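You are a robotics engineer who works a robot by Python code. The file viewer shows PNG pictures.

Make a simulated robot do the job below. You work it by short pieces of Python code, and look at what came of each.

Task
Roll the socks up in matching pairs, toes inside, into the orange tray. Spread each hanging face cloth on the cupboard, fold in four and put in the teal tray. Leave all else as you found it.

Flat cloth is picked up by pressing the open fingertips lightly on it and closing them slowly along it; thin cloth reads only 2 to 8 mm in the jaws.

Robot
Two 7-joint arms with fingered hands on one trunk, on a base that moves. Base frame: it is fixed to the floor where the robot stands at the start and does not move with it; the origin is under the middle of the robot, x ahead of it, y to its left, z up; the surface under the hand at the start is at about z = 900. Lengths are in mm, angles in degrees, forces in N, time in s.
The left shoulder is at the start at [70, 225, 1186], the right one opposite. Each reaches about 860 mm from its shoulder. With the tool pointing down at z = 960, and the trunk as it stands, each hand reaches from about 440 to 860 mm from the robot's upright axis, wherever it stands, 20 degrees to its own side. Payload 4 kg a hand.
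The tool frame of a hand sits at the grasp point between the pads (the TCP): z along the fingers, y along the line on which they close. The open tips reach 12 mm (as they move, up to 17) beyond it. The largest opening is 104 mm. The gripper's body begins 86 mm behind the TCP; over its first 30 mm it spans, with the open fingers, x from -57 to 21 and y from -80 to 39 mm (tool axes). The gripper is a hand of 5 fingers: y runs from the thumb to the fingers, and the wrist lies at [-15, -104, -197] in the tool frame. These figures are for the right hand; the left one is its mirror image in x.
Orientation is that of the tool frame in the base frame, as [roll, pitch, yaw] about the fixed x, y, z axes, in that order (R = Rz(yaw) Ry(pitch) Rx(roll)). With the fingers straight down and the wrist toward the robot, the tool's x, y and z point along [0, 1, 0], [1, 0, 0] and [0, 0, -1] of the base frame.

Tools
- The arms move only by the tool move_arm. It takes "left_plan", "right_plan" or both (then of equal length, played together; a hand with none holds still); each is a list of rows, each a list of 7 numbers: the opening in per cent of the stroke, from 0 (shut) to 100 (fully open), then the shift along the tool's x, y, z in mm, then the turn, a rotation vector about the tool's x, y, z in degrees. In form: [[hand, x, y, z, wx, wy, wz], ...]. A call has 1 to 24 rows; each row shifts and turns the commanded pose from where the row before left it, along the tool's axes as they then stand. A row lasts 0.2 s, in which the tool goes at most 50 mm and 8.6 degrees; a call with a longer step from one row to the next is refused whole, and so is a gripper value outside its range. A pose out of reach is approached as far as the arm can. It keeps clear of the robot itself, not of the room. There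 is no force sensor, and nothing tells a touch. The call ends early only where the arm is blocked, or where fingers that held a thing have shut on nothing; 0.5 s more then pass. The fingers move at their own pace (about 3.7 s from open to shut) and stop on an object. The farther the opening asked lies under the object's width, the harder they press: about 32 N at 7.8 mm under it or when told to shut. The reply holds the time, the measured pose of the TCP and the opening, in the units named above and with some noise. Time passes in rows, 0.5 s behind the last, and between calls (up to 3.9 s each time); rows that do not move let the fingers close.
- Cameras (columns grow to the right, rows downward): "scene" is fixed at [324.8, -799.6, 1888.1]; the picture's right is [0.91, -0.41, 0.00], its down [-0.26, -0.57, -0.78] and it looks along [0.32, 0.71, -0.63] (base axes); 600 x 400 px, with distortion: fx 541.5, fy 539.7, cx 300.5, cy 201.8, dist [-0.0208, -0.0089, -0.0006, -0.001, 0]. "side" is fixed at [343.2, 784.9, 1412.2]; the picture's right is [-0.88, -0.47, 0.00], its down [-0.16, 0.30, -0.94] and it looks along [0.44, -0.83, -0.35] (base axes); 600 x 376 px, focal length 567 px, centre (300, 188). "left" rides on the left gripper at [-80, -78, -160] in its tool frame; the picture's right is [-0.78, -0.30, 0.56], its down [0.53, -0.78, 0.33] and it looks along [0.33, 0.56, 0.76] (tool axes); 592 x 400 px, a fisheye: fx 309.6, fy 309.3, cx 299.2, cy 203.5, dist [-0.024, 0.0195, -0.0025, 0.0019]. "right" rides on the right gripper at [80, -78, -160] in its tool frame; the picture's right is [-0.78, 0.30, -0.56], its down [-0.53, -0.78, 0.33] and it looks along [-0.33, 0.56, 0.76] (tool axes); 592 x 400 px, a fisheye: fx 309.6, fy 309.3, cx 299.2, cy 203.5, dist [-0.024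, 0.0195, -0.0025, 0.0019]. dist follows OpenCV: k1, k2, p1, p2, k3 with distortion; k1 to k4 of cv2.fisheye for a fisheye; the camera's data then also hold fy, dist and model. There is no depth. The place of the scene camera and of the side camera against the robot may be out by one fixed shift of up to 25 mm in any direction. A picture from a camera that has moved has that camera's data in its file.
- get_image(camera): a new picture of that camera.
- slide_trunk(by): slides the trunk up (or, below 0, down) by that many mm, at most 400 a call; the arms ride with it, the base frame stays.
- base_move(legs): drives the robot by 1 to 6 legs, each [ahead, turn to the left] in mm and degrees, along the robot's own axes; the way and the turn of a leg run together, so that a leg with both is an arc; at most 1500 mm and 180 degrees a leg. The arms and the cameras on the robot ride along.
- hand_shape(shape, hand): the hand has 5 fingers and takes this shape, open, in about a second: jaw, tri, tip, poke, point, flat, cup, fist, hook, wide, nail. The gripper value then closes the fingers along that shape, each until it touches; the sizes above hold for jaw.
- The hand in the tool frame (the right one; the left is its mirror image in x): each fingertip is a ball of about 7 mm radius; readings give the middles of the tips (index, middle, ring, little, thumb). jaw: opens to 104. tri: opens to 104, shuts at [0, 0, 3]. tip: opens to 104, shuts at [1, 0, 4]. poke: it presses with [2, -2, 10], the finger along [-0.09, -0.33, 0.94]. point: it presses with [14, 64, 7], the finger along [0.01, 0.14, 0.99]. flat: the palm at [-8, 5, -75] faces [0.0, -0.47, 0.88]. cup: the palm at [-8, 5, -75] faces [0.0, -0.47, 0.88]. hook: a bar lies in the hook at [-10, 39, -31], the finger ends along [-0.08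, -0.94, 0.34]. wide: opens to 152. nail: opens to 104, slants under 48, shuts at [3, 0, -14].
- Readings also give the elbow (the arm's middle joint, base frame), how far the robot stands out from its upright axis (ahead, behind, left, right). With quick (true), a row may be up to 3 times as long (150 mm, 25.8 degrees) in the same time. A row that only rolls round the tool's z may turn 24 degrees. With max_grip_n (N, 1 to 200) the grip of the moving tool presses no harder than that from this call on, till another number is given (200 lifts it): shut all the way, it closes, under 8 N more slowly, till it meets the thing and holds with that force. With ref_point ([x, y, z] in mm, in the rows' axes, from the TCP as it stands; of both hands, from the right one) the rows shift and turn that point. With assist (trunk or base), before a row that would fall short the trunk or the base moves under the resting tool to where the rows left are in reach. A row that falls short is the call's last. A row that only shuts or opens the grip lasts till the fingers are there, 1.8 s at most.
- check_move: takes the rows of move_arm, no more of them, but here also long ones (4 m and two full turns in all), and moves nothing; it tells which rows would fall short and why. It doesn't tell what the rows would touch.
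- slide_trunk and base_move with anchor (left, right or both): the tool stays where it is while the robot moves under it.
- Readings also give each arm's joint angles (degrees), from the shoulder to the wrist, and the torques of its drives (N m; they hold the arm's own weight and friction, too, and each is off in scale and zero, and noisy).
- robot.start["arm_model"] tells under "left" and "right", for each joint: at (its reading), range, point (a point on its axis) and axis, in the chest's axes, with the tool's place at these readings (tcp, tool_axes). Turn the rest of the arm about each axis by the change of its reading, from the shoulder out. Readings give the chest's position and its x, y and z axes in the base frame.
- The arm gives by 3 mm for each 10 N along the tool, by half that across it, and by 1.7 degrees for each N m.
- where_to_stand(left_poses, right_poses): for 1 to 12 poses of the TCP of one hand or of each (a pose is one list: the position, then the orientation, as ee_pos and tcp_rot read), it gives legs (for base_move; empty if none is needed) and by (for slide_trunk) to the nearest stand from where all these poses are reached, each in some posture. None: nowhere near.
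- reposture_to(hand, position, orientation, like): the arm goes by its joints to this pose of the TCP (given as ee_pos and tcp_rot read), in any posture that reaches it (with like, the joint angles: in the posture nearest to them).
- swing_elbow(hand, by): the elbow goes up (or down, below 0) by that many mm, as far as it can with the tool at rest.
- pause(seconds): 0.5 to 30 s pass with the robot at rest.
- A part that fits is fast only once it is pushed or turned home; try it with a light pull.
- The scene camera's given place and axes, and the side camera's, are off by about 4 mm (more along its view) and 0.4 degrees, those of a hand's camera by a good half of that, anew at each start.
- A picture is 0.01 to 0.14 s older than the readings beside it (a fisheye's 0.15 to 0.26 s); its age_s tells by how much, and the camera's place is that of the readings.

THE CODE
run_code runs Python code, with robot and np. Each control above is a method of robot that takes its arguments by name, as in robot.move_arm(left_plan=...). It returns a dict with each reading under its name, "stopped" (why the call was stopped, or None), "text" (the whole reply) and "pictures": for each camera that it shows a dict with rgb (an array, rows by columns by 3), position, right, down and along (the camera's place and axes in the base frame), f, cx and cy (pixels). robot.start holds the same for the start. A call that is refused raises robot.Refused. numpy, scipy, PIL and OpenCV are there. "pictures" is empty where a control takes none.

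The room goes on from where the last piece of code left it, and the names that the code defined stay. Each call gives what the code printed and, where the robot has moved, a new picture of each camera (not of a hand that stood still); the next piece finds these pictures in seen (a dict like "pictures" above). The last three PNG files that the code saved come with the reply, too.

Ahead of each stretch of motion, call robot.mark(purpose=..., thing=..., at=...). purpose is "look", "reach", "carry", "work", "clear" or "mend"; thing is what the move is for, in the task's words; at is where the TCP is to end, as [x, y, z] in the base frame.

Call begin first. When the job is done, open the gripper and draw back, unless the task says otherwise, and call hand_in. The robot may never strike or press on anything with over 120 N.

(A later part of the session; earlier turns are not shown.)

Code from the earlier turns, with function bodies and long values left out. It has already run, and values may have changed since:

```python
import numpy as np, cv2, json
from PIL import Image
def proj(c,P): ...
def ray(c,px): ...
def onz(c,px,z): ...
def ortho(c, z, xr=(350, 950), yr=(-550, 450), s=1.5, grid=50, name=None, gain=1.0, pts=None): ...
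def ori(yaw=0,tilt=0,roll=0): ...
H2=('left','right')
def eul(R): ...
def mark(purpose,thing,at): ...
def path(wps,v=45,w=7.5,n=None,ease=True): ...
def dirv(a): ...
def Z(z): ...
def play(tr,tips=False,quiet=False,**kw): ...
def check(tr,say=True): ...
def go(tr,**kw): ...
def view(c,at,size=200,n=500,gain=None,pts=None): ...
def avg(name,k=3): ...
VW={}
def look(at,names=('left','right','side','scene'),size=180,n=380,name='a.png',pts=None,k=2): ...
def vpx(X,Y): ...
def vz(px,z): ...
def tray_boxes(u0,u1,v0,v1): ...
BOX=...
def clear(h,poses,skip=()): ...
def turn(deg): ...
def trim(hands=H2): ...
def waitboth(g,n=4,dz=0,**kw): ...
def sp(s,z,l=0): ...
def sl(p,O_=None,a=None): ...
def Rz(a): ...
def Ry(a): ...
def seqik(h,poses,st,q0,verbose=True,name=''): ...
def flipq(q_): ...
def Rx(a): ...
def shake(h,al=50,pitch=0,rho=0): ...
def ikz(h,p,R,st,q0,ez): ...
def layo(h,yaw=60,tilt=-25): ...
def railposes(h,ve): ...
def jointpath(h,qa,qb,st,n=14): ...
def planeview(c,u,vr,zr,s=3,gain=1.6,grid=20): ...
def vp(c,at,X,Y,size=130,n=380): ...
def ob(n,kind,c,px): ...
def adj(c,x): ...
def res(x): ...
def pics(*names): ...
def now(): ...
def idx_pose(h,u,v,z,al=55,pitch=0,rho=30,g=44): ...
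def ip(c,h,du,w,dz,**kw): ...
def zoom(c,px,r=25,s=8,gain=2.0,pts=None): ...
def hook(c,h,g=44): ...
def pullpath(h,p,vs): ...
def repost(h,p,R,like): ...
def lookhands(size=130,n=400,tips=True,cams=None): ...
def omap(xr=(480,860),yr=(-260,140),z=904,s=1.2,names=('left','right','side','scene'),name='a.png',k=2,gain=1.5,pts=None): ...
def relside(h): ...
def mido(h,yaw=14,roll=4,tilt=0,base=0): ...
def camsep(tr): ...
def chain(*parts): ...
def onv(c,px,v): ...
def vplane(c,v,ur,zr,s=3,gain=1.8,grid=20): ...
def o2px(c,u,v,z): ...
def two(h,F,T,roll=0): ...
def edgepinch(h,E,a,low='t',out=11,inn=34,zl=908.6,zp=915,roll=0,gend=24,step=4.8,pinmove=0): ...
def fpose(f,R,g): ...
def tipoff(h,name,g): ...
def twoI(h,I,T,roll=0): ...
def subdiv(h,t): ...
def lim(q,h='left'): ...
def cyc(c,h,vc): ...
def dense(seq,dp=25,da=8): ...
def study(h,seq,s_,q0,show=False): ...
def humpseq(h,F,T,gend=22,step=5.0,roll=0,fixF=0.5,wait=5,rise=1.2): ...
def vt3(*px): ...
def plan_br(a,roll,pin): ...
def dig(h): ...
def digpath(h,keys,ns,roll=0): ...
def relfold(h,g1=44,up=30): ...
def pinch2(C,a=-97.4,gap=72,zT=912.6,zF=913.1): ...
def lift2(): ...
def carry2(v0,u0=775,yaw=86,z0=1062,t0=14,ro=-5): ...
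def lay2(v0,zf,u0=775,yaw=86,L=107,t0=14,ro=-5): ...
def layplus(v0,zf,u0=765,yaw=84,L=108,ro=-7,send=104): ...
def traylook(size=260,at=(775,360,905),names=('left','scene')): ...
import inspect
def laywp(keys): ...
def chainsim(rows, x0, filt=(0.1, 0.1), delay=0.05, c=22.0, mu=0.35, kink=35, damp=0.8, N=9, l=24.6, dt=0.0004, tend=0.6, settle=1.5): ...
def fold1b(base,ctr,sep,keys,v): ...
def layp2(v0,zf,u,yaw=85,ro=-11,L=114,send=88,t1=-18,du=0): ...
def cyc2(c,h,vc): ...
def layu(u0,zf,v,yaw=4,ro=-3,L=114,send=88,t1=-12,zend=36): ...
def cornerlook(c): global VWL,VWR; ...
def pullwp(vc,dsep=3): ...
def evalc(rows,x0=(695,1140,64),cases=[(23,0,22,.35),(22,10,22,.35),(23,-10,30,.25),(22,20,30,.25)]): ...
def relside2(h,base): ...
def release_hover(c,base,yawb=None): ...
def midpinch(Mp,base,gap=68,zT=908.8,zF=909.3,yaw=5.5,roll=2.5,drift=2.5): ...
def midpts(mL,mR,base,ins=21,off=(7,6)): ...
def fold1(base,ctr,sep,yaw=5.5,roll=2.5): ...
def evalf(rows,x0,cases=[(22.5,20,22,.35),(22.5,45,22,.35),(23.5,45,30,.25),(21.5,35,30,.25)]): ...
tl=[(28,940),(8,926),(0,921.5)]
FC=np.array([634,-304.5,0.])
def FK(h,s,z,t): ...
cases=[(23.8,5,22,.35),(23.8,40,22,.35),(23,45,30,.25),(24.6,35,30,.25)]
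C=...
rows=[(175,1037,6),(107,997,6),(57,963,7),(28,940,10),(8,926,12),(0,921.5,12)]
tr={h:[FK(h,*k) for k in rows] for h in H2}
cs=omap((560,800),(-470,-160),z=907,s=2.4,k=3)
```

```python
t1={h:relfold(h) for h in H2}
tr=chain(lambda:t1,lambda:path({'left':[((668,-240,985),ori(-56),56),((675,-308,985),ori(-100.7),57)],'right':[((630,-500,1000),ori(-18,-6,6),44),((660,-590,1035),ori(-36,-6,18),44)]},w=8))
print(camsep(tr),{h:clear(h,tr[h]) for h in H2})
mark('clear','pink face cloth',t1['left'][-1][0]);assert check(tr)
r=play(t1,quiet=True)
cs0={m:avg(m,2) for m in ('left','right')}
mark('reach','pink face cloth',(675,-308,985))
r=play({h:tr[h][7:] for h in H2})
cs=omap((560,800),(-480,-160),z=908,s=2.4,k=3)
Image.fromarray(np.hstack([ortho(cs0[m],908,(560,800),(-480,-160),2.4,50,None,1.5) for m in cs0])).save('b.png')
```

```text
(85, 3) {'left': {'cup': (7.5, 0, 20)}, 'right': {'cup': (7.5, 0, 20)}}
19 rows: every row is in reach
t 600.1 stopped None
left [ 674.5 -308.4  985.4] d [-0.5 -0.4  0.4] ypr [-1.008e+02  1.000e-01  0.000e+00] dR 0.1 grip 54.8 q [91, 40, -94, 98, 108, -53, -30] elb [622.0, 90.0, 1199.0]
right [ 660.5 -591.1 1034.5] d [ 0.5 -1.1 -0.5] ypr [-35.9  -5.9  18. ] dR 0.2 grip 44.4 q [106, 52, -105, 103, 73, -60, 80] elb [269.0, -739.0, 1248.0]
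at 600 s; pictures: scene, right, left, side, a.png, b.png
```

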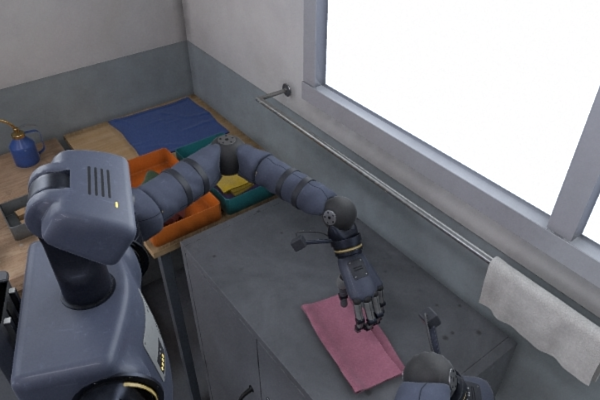

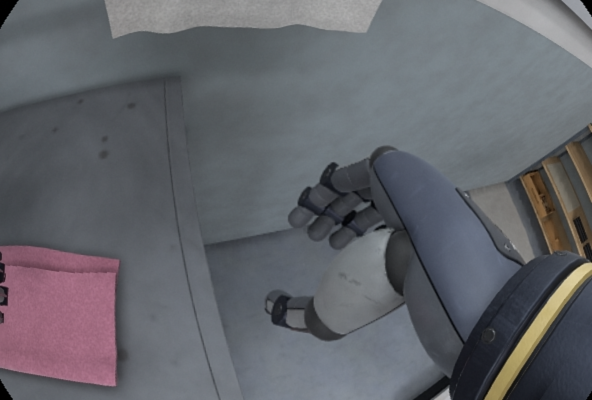

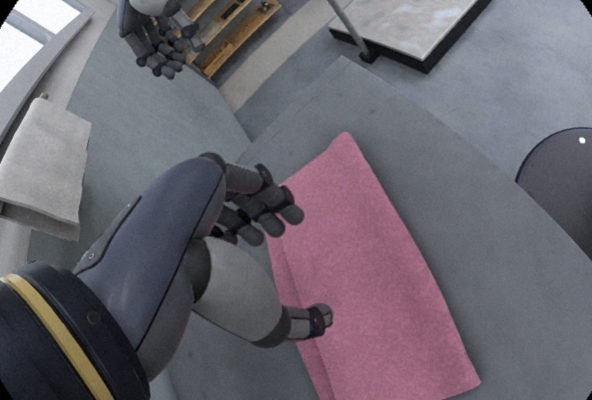

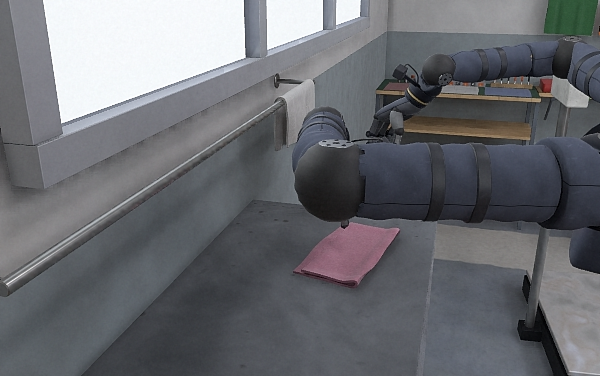

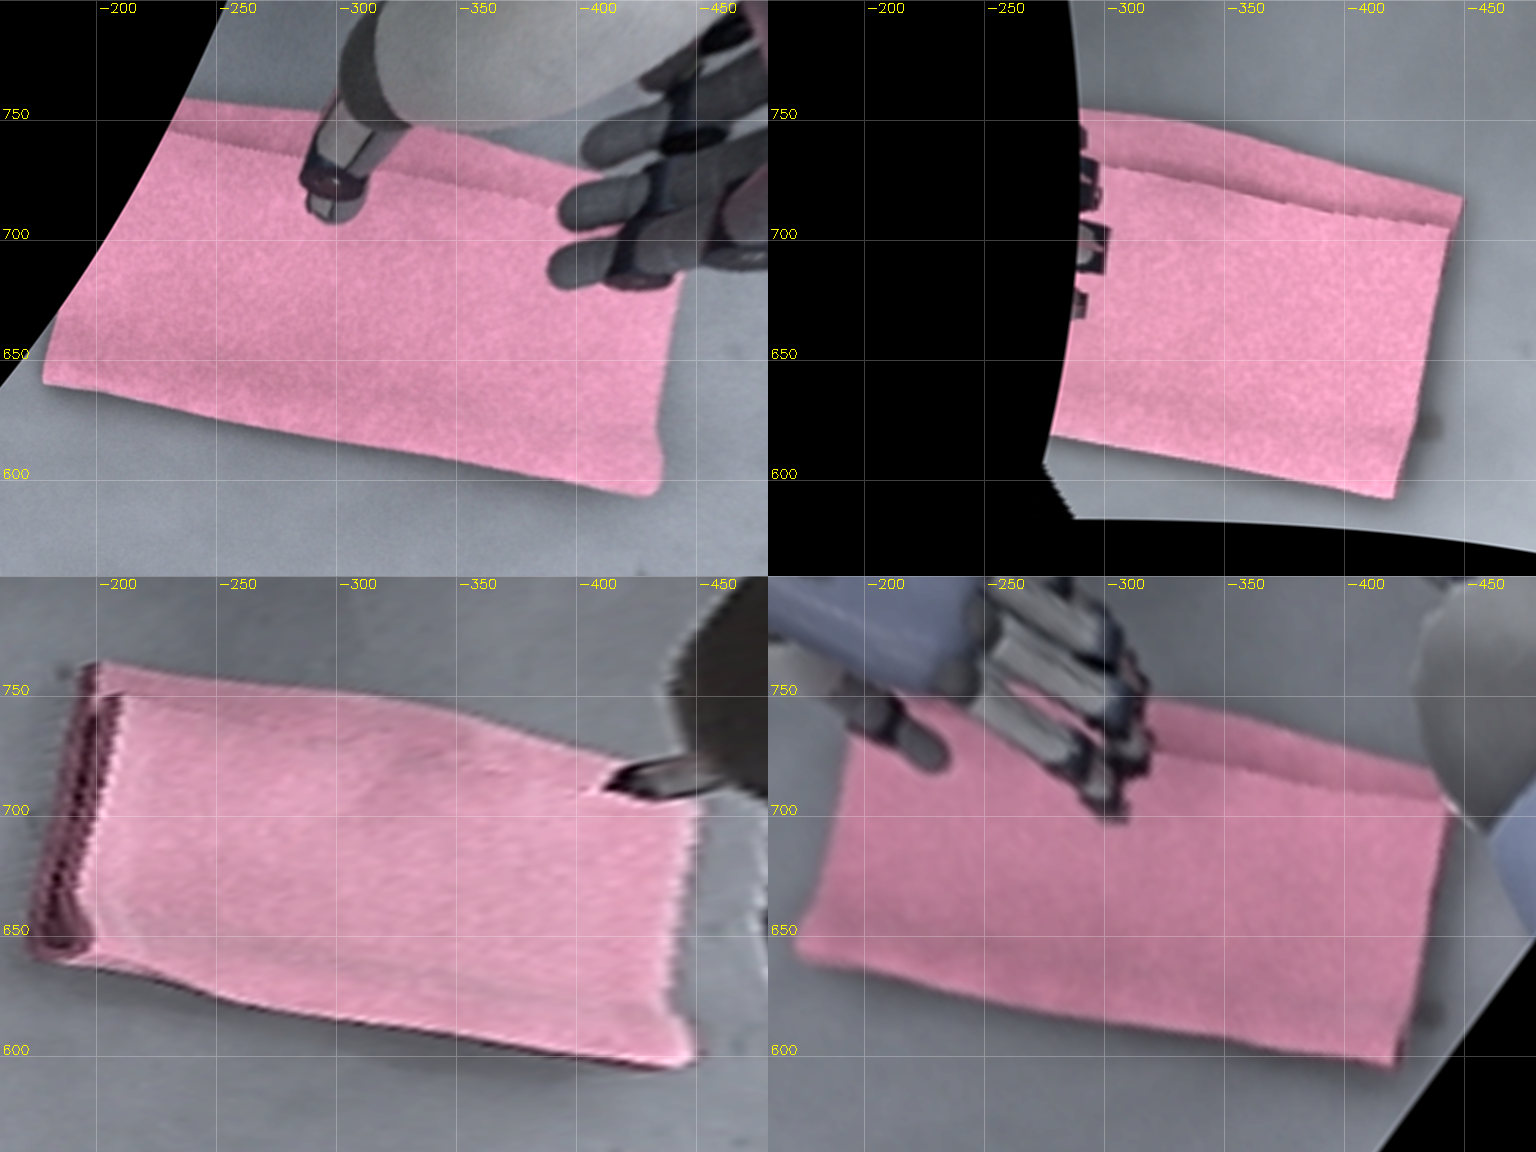

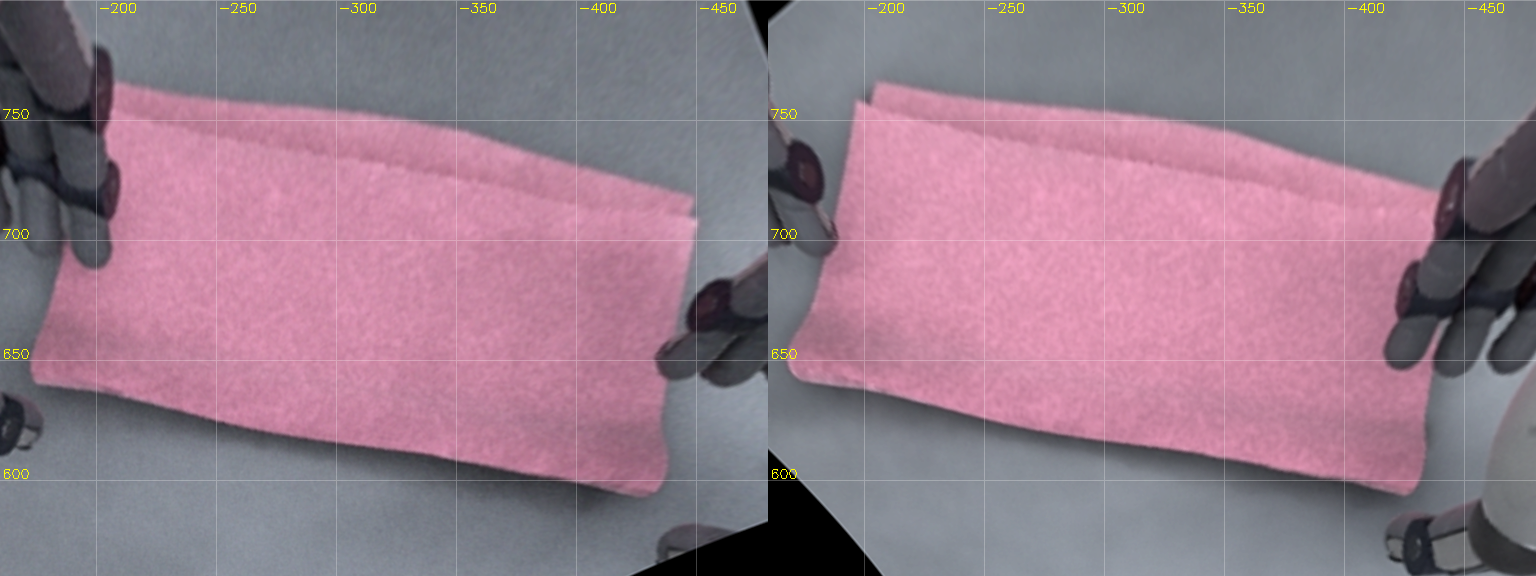

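```python
trim(('left',))
tr=pinch2((675.5,-304),-100.7)
mark('reach','pink face cloth',tr['left'][-1][0])
r=go(tr,max_grip_n=8)
cs=omap((560,800),(-480,-160),z=908,s=2.4,k=3)
```

```text
t 604.8 stopped None
left [ 675.5 -304.3  917.9] d [-0.1 -0.2  0.5] ypr [-100.9    4.    -2.1] dR 0.2 grip 15.5 q [82, 42, -93, 96, 108, -48, -37] elb [618.0, 98.0, 1149.0]
at 605 s; pictures: scene, left, side, a.png
```

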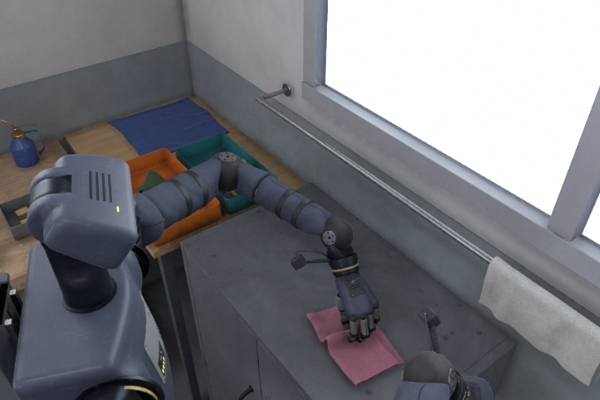

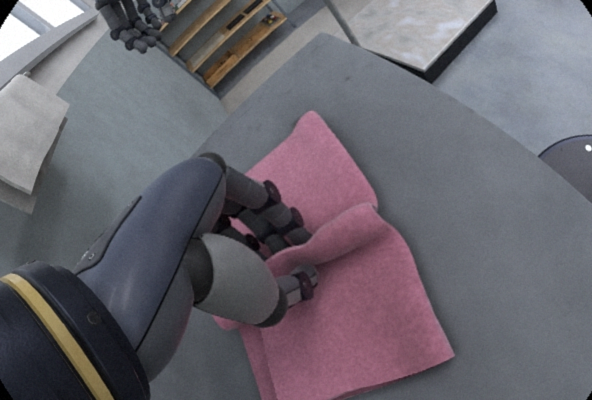

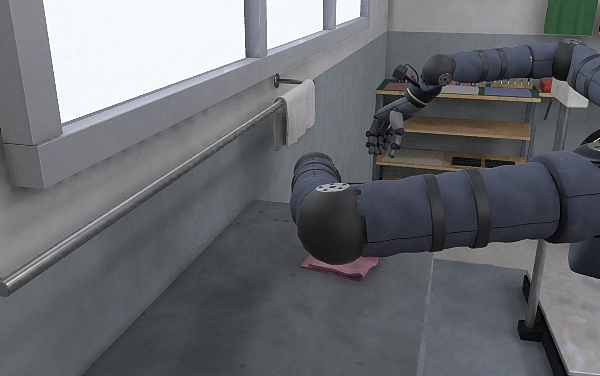

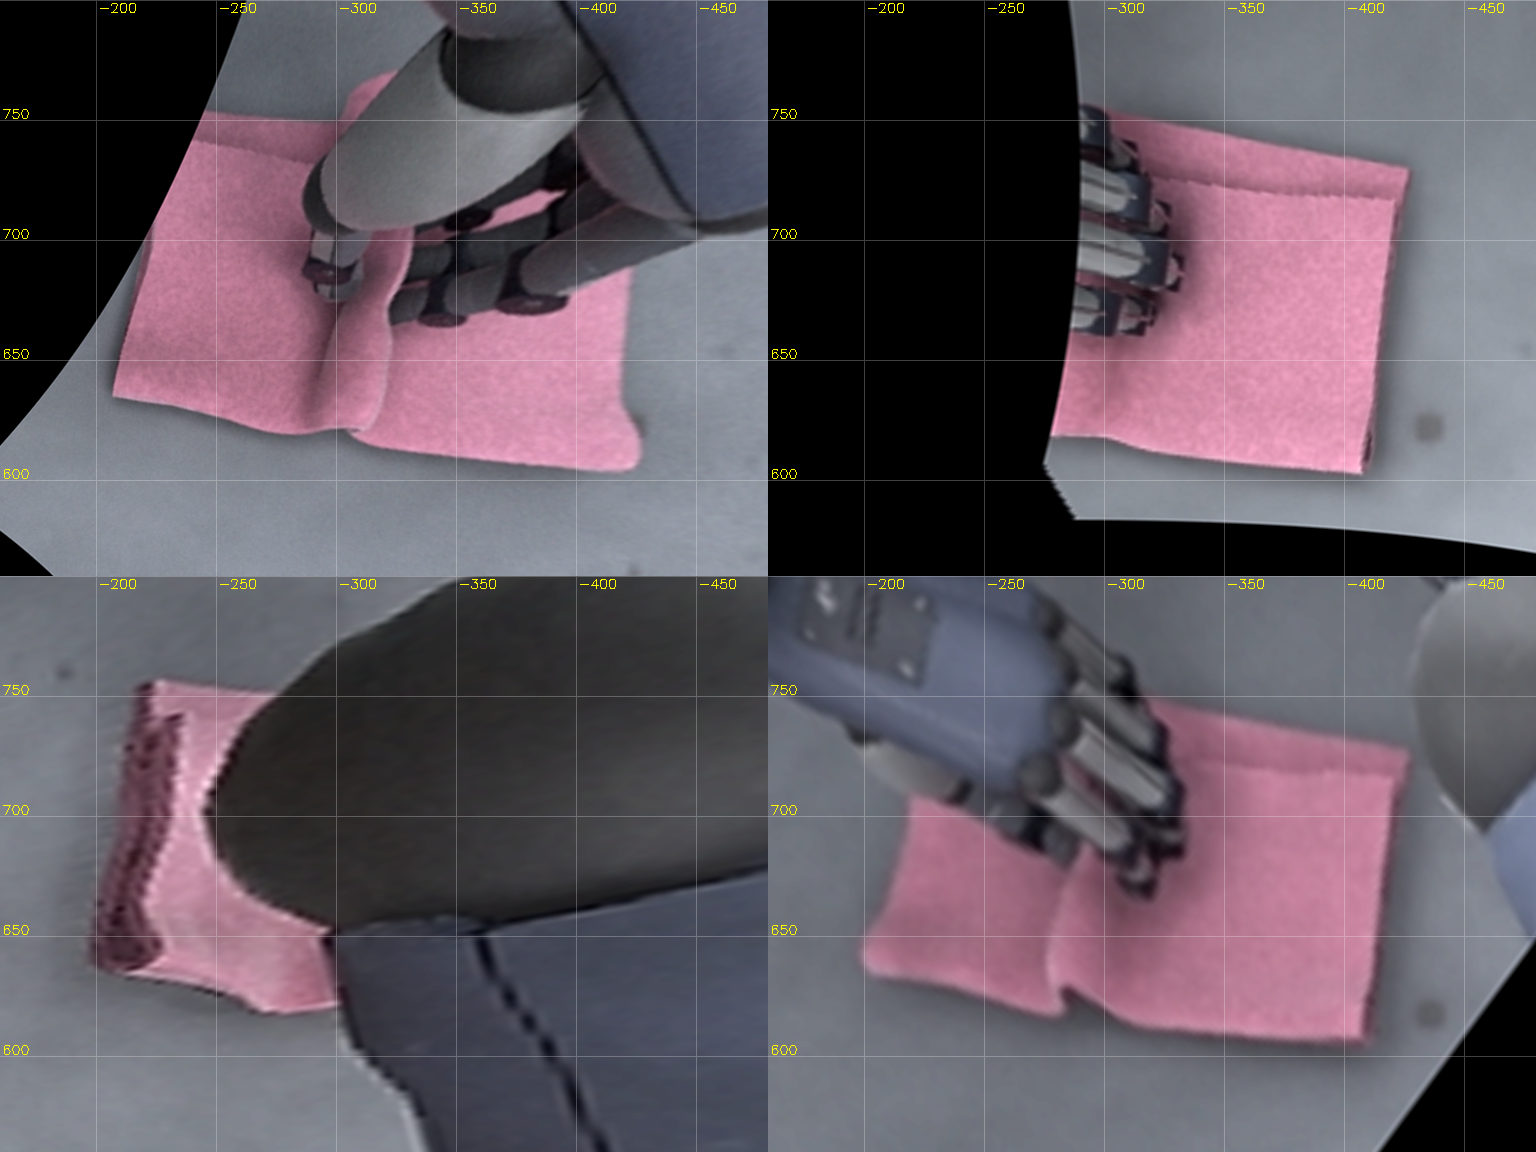

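```python
wpc=[((700,-40,1068),ori(-48,2,-2),2),((738,250,1072),ori(18,2,-4),2),((762,400,1066),ori(72,2,-7),2),((766,446,1050),ori(85,0,-8),2)]
tr=chain(lift2,lambda:path({'left':wpc},v=[38,38,30,16],w=8))
lay=lambda:path({'left':[(a[0]+Z(dz),a[1],a[2]) for a,dz in zip(layp2(450,883,766,ro=-8,t1=-8,send=82),(0,0,0,0,2,6,11))]},v=[14,7,12,15,15,13,8])
full=chain(lift2,lambda:path({'left':wpc},v=[38,38,30,16],w=8),lay)
print(clear('left',tr['left']),clear('left',full['left']),len(tr['left']));ok=check(full)
assert check(tr)
mark('carry','pink face cloth',(766,532,923))
r=go(tr)
cs,row=look((766,436,985),names=('left','scene'),size=240,n=800,k=4)
```

```text
{'cup': (5.3, 0, 5)} {'teal': (-2.4, 52, 12), 'table': (25.9, 52, 5), 'cup': (5.3, 0, 5), 'rail': (24.5, 41, 38)} 38
53 rows: every row is in reach
38 rows: every row is in reach
t 613.5 stopped None
left [ 768.1  445.6 1049.4] d [ 2.1 -0.4 -0.6] ypr [84.7 -0.1 -7.9] dR 0.3 grip 12.9 q [98, 94, -86, 71, 50, -87, 81] elb [414.0, 304.0, 1187.0]
at 615 s; pictures: scene, left, side, a.png
```

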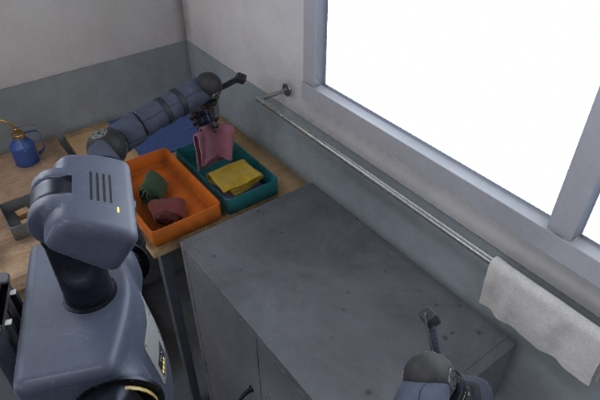

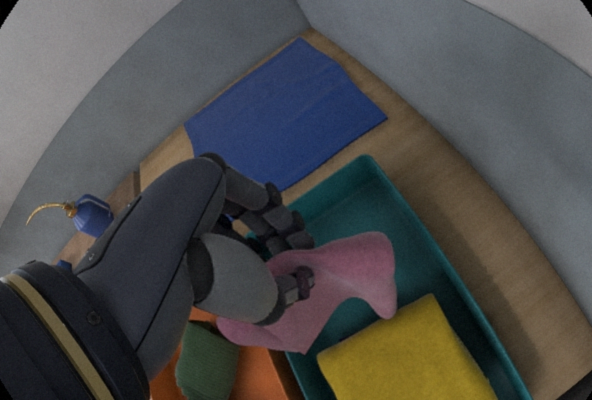

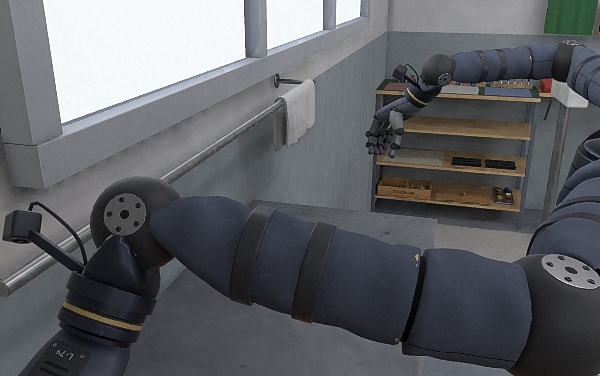

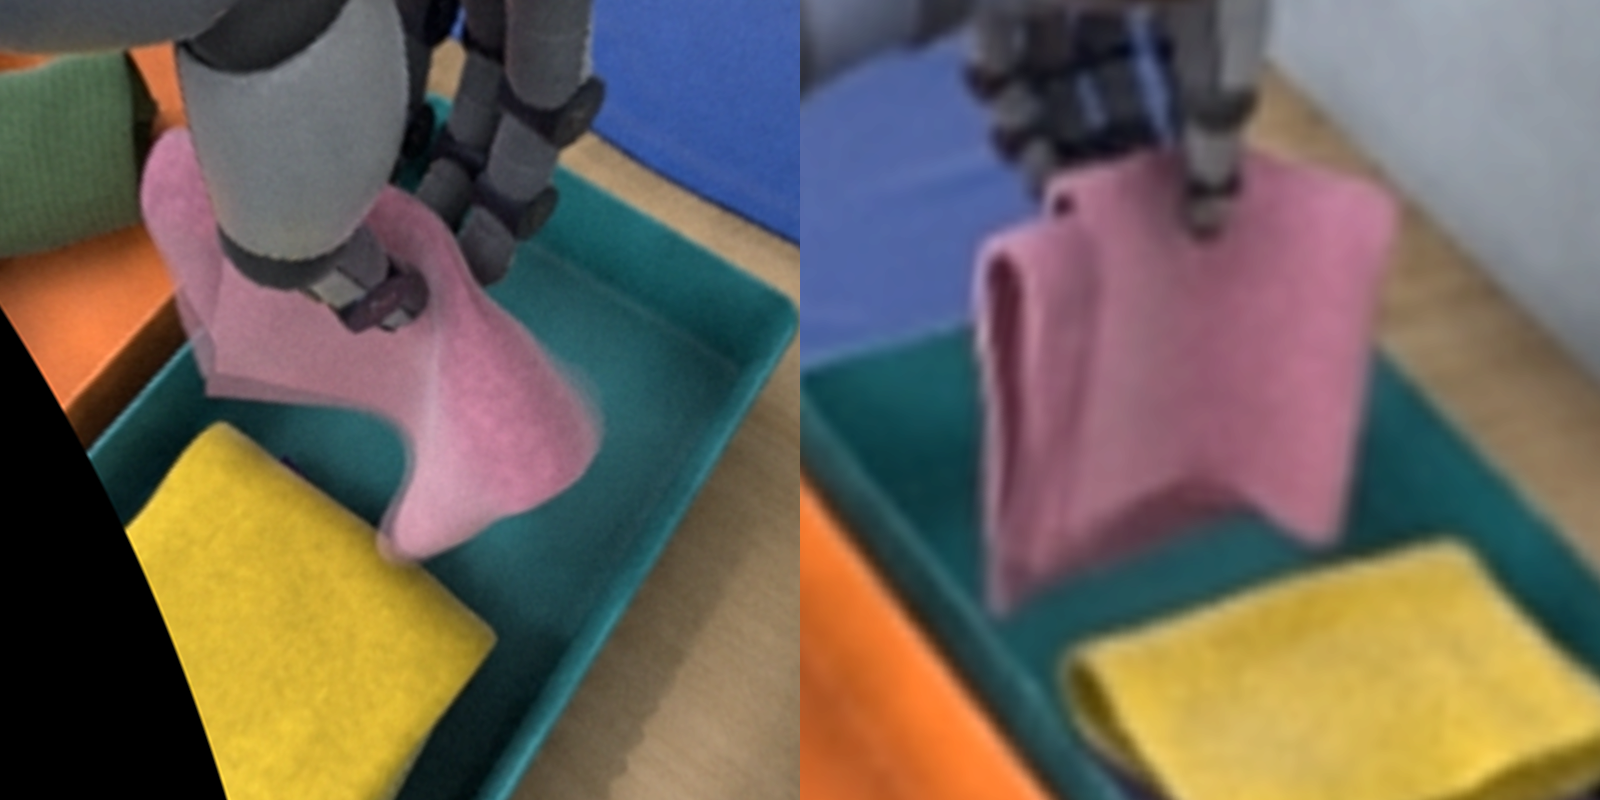

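```python
print('robot-side low corner',vt3((208,395),(997,612)));print('wall-side low corner',vt3((400,558),(1325,543)))
print('spine wall',vt3((598,430),(1392,205)));print('spine robot',vt3((145,190),(985,255)))
print('yellow far wall-side',vt3((495,638),(1460,542)),'robot-side',vt3((220,424),(1068,652)))
cs={m:avg(m,4) for m in ('left','scene')}
Image.fromarray(ortho(cs['left'],935,(660,900),(330,620),3,50,None,2.2)).save('b.png')
cs,row=look((858,566,935),names=('left','scene'),size=120,n=600,k=4)
```

```text
robot-side low corner (array([694.1, 414.3, 939.4]), [5.5, 5.5])
wall-side low corner (array([790.7, 403. , 946.2]), [1.0, 1.0])
spine wall (array([ 823.4,  435.6, 1040.3]), [5.6, 5.6])
spine robot (array([ 697.3,  426. , 1054.3]), [5.7, 5.7])
yellow far wall-side (array([832.5, 400.6, 936. ]), [3.8, 3.8]) robot-side (array([706.8, 405.6, 930.3]), [1.0, 1.0])
at 617 s; pictures: b.png, a.png
```

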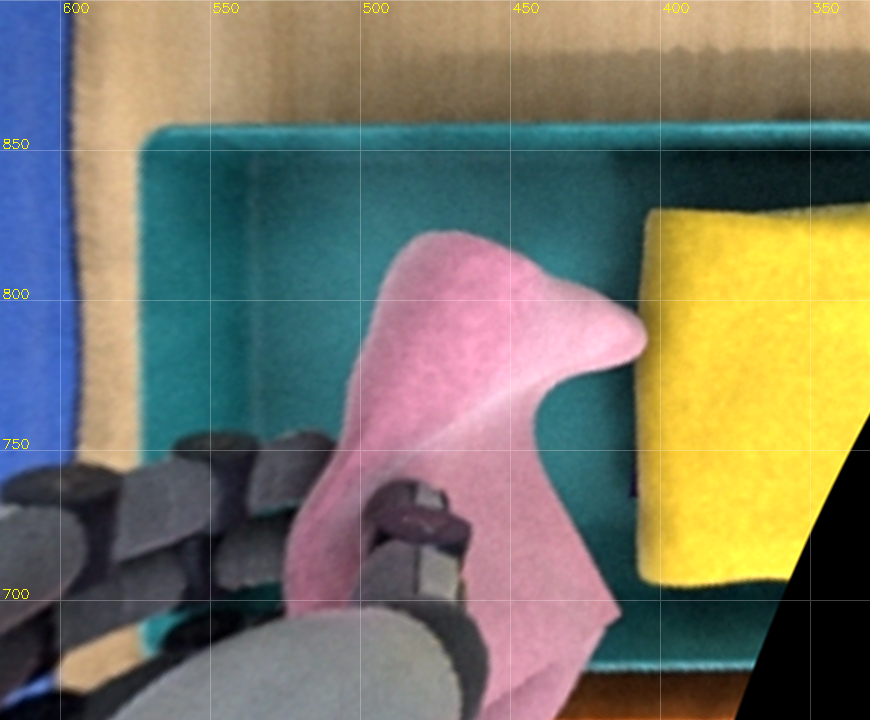

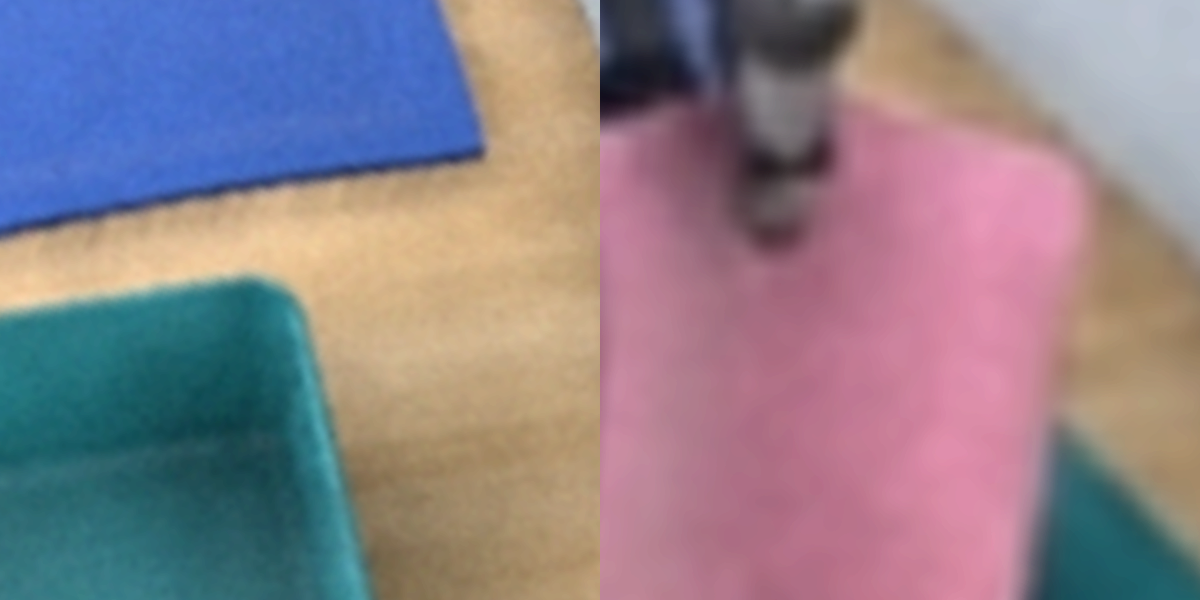

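```python
trim(('left',))
keys=[(453,1012,0),(457,1000,-1),(475,992,-3),(497,977,-5),(515,957,-6),(527,940,-5),(533,928,-4)]
wp=[(np.array([773,v,z],float),ori(84,t,-6+3*i/6),2) for i,(v,z,t) in enumerate(keys)]
tr=path({'left':wp},v=[14,7,12,15,15,13,8])
cl=clear('left',tr['left']);print(cl,len(tr['left']))
assert cl.get('rail',(99,))[0]>15 and cl.get('teal',(99,))[0]>1
mark('carry','pink face cloth',wp[-1][0])
r=go(tr)
cs=traylook(at=(768,480,905))
```

```text
{'teal': (-0.5, 14, 11), 'rail': (14.8, 4, 38)} 15
Traceback (most recent call last):
  File "code240", line 6, in <module>
    assert cl.get('rail',(99,))[0]>15 and cl.get('teal',(99,))[0]>1
           ^^^^^^^^^^^^^^^^^^^^^^^^^^^^^^^^^^^^^^^^^^^^^^^^^^^^^^^^
AssertionError
at 617 s; pictures: none, as the robot has not moved
```

```python
BOX['teal']=[((676,241,880),(682,575,936)),((854,241,880),(860,575,936)),((676,241,880),(860,247,936)),((676,568,880),(860,575,936))]
keys=[(453,1012,0),(457,1000,-1),(475,992,-3),(496,977,-5),(514,957,-6),(525,940,-5),(531,928,-3)]
wp=[(np.array([773,v,z],float),ori(84,t,ro),2) for (v,z,t),ro in zip(keys,(-9,-9,-9,-8,-6,-4,-3))]
tr=path({'left':wp},v=[14,7,12,15,15,13,8])
cl=clear('left',tr['left']);print(cl,len(tr['left']))
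assert cl.get('rail',(99,))[0]>15 and cl.get('teal',(99,))[0]>1
mark('carry','pink face cloth',wp[-1][0])
r=go(tr)
cs=traylook(at=(768,480,905))
```

```text
{'teal': (3.7, 13, 11), 'rail': (24.8, 3, 38)} 14
t 619.8 stopped None
left [773.  530.1 929.9] d [-0.  -0.9  1.9] ypr [84.  -2.7 -2.8] dR 0.4 grip 12.9 q [88, 81, -106, 33, 75, -60, 66] elb [481.0, 271.0, 1179.0]
at 620 s; pictures: scene, left, side, a.png, b.png
```

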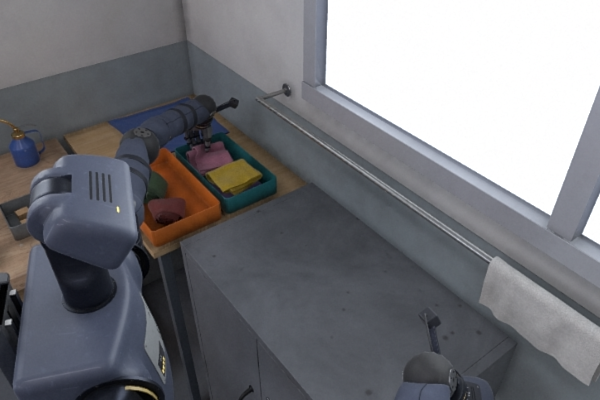

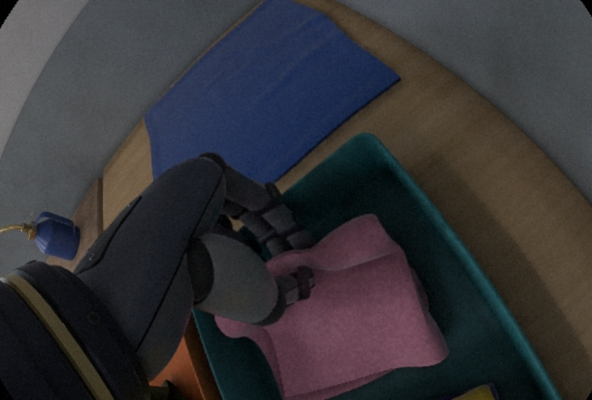

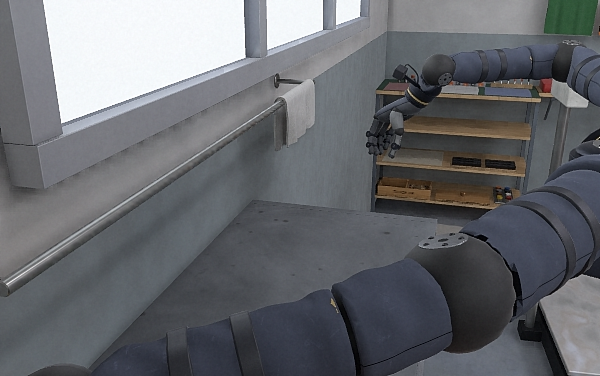

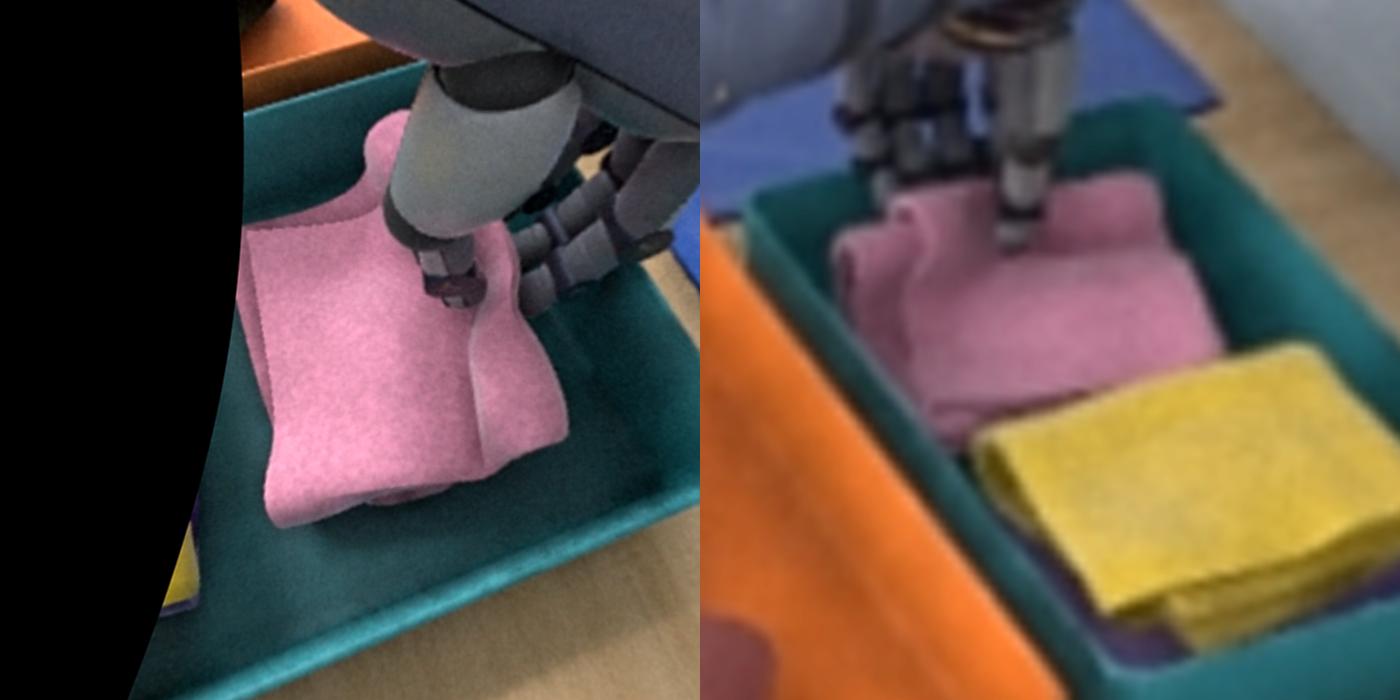

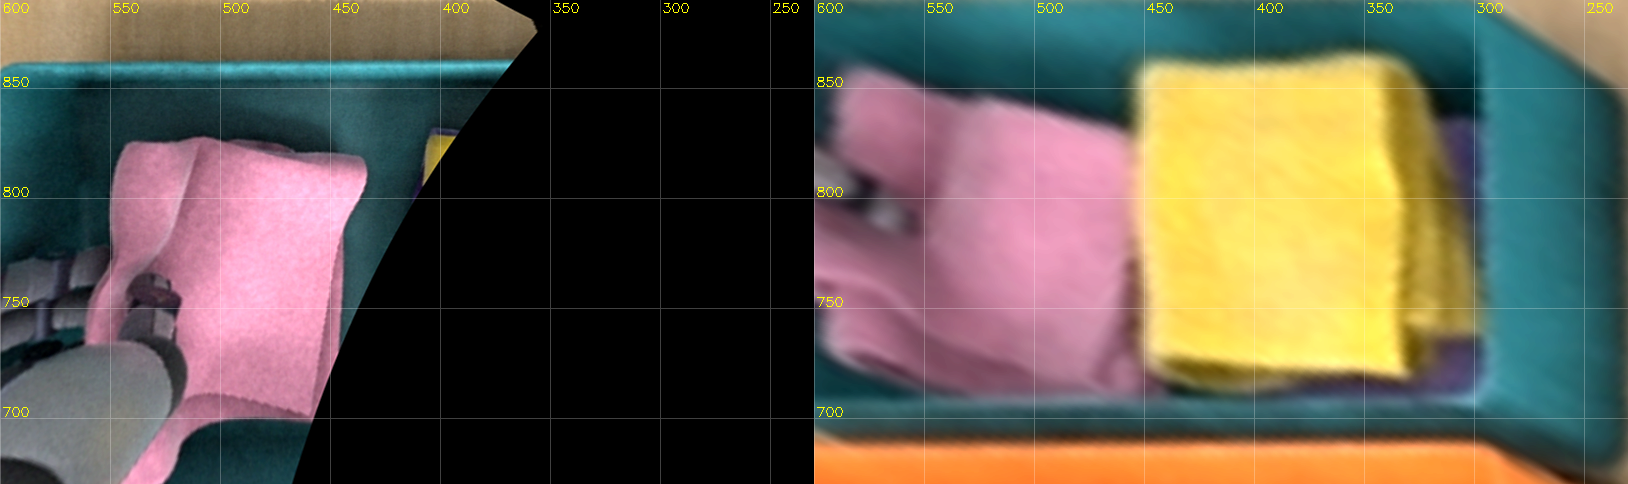

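```python
cl=avg('left',10)
Image.fromarray(np.hstack([view(cl,(810,475,895),130,900,gain=3.2),view(avg('scene',10),(760,470,895),170,900,gain=2.6)])).save('a.png')
print(cl['position'])
```

```text
[ 839.15260848  453.12843776 1096.62510207]
at 620 s; pictures: a.png
```

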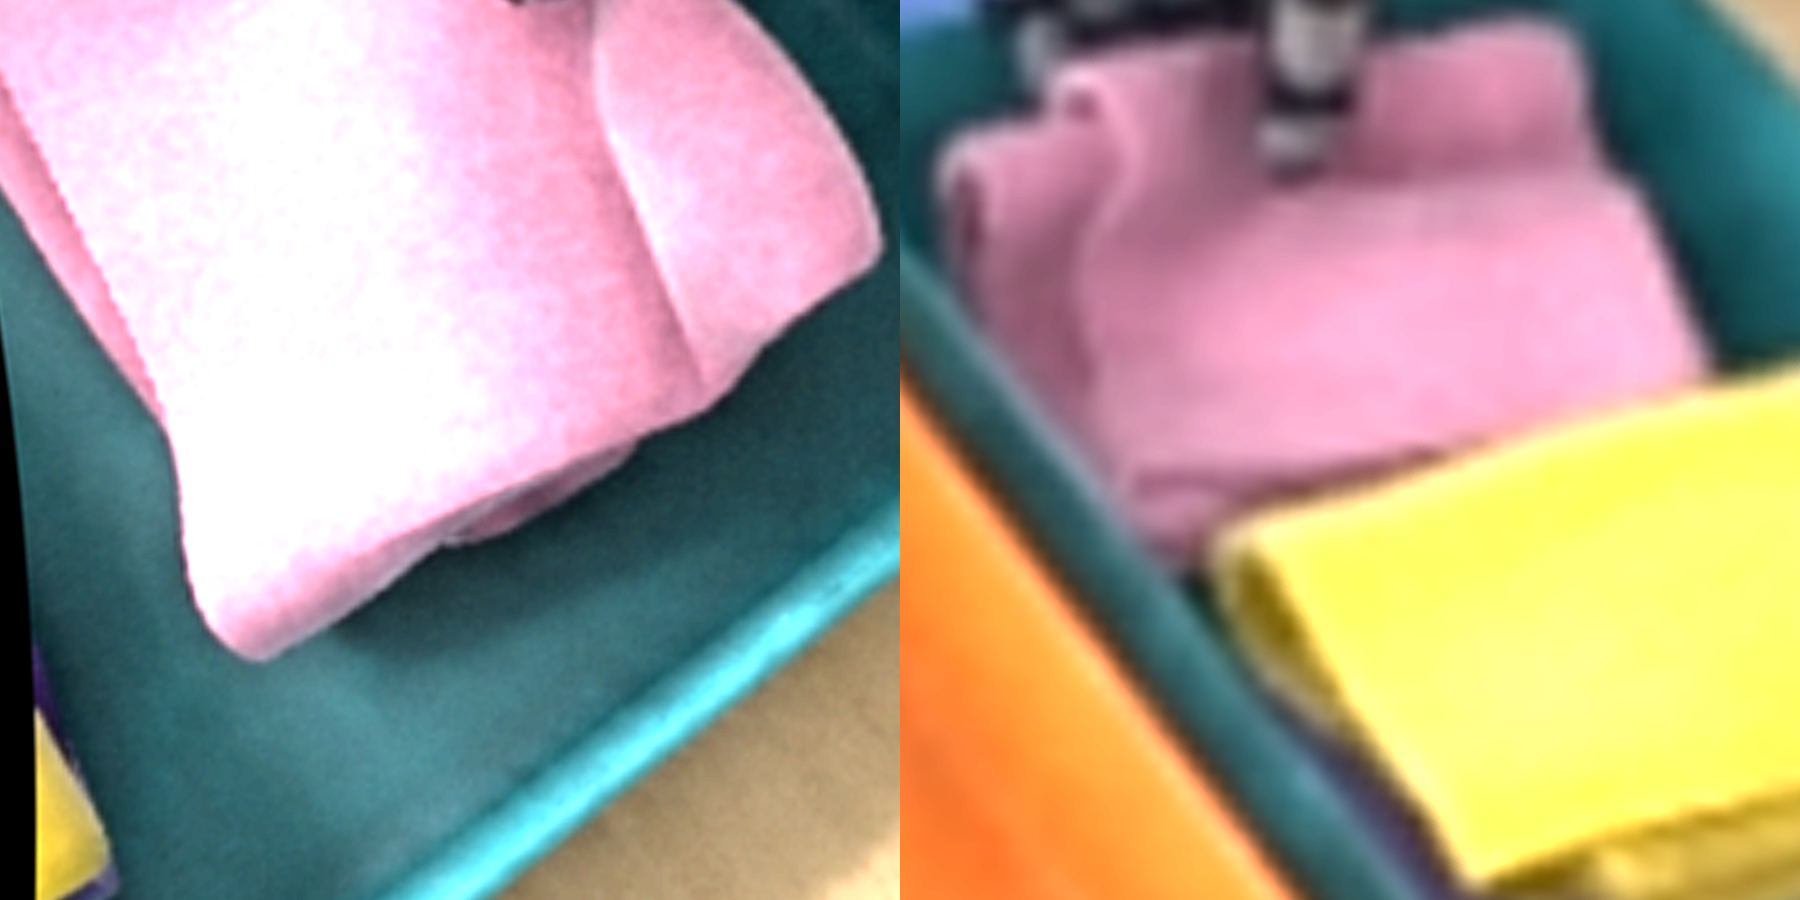

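```python
cs,row=look((790,480,905),names=('left','scene'),size=170,n=900,k=8)
```

```text
at 620 s; pictures: a.png
```

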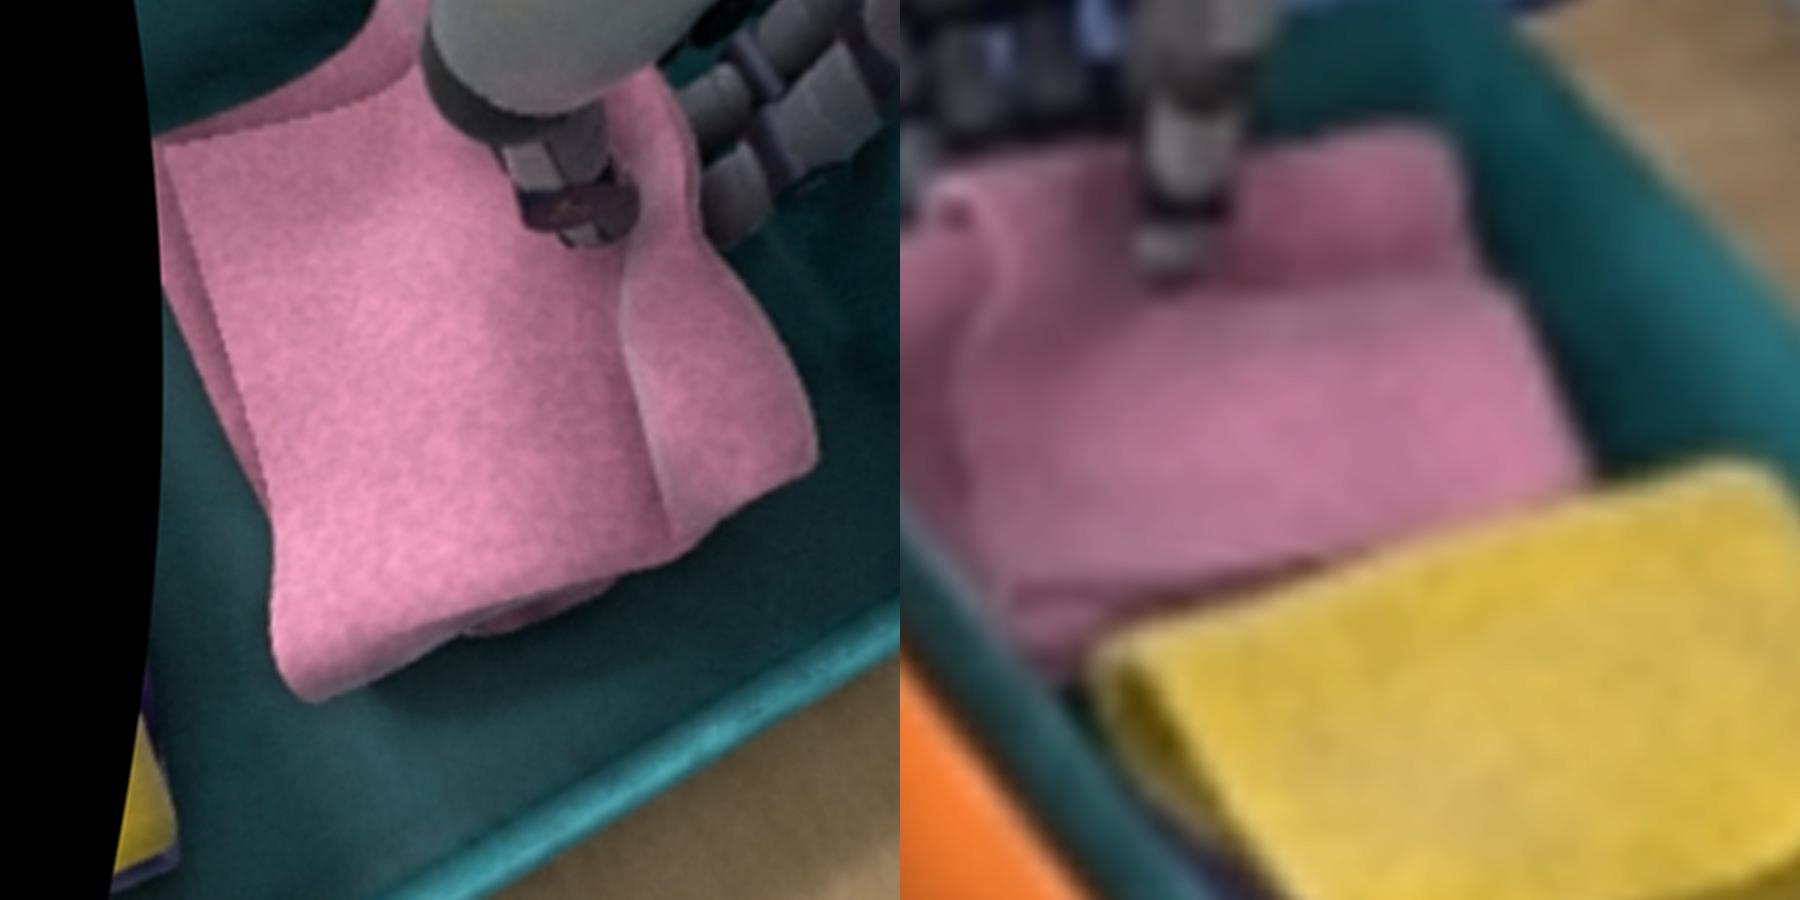

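```python
print('crease',vt3((678,555),(1505,290)));print('spine end',vt3((818,465),(1445,135)));print('robot-side top corner',vt3((167,150),(1000,585)))
c,px=vpx(315,700);o,d=ray(c,px)
S=VW['cs']['scene']
for z in (895,905,915,925):
    p=o+d*(z-o[2])/d[2];uv=proj(S,p)[0];print(z,p.round(1),uv.round(1))
for X,Y in ((1550,380),(1590,470)): print(vpx(X,Y)[1].round(1))
print(onz(*vpx(470,632),887),onz(*vpx(615,582),887),onz(*vpx(268,505),887),onz(*vpx(163,280),887))
```

```text
crease (array([830.6, 501.9, 917.5]), [2.7, 2.7])
spine end (array([829.2, 522.1, 941.3]), [1.2, 1.2])
robot-side top corner (array([709. , 459.7, 910.4]), [0.3, 0.3])
895 [817.9 436.1 895. ] [233.1 165.8]
905 [818.9 437.  905. ] [233. 163.]
915 [820.  437.8 915. ] [232.9 160.2]
925 [821.  438.7 925. ] [232.8 157.4]
[229.7 154.7]
[232.6 159.7]
[819.99374353 468.07186553 887.        ] [825.20970049 498.2255755  887.        ] [777.83619649 444.4153212  887.        ] [721.82085144 446.33347844 887.        ]
at 620 s; pictures: none, as the robot has not moved
```

```python
F0,T0=dig('left');print(F0.round(1),T0.round(1))
d=dirv(84)
keys=[(F0,T0),(F0+d*5+Z(3),T0-d*7+Z(-1)),(F0+d*12+Z(14),T0-d*12+Z(2)),(F0+d*12+Z(34),T0-d*16+Z(22)),(F0-d*14+Z(52),T0-d*42+Z(46))]
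t1={'left':digpath('left',keys,[3,2,2,2],roll=-4)}
print([(a[0].round().tolist(),eul(a[1]).round().tolist(),round(a[2])) for a in t1['left']])
cl=clear('left',t1['left']);print(cl);assert cl['teal'][0]>0
mark('clear','pink face cloth',t1['left'][-1][0])
r=go(t1)
cs=traylook(at=(768,480,905))
```

```text
[774.3 541.7 923.6] [771.9 519.4 926.3]
[([773.0, 531.0, 928.0], [84.0, 0.0, -4.0], 12), ([773.0, 530.0, 929.0], [84.0, 3.0, -4.0], 16), ([773.0, 530.0, 929.0], [84.0, 5.0, -4.0], 20), ([773.0, 530.0, 933.0], [84.0, 10.0, -4.0], 26), ([773.0, 530.0, 936.0], [84.0, 13.0, -4.0], 33), ([773.0, 529.0, 946.0], [84.0, 13.0, -4.0], 35), ([773.0, 528.0, 956.0], [84.0, 12.0, -4.0], 37), ([771.0, 515.0, 967.0], [84.0, 9.0, -4.0], 36), ([770.0, 503.0, 977.0], [84.0, 5.0, -4.0], 36)]
{'teal': (0.5, 2, 11)}
t 622.3 stopped None
left [769.9 502.4 977. ] d [-0.  -0.3 -0. ] ypr [83.6  5.4 -3.8] dR 0.4 grip 35.1 q [94, 91, -99, 59, 51, -71, 81] elb [430.0, 297.0, 1185.0]
at 622 s; pictures: scene, left, side, a.png, b.png
```

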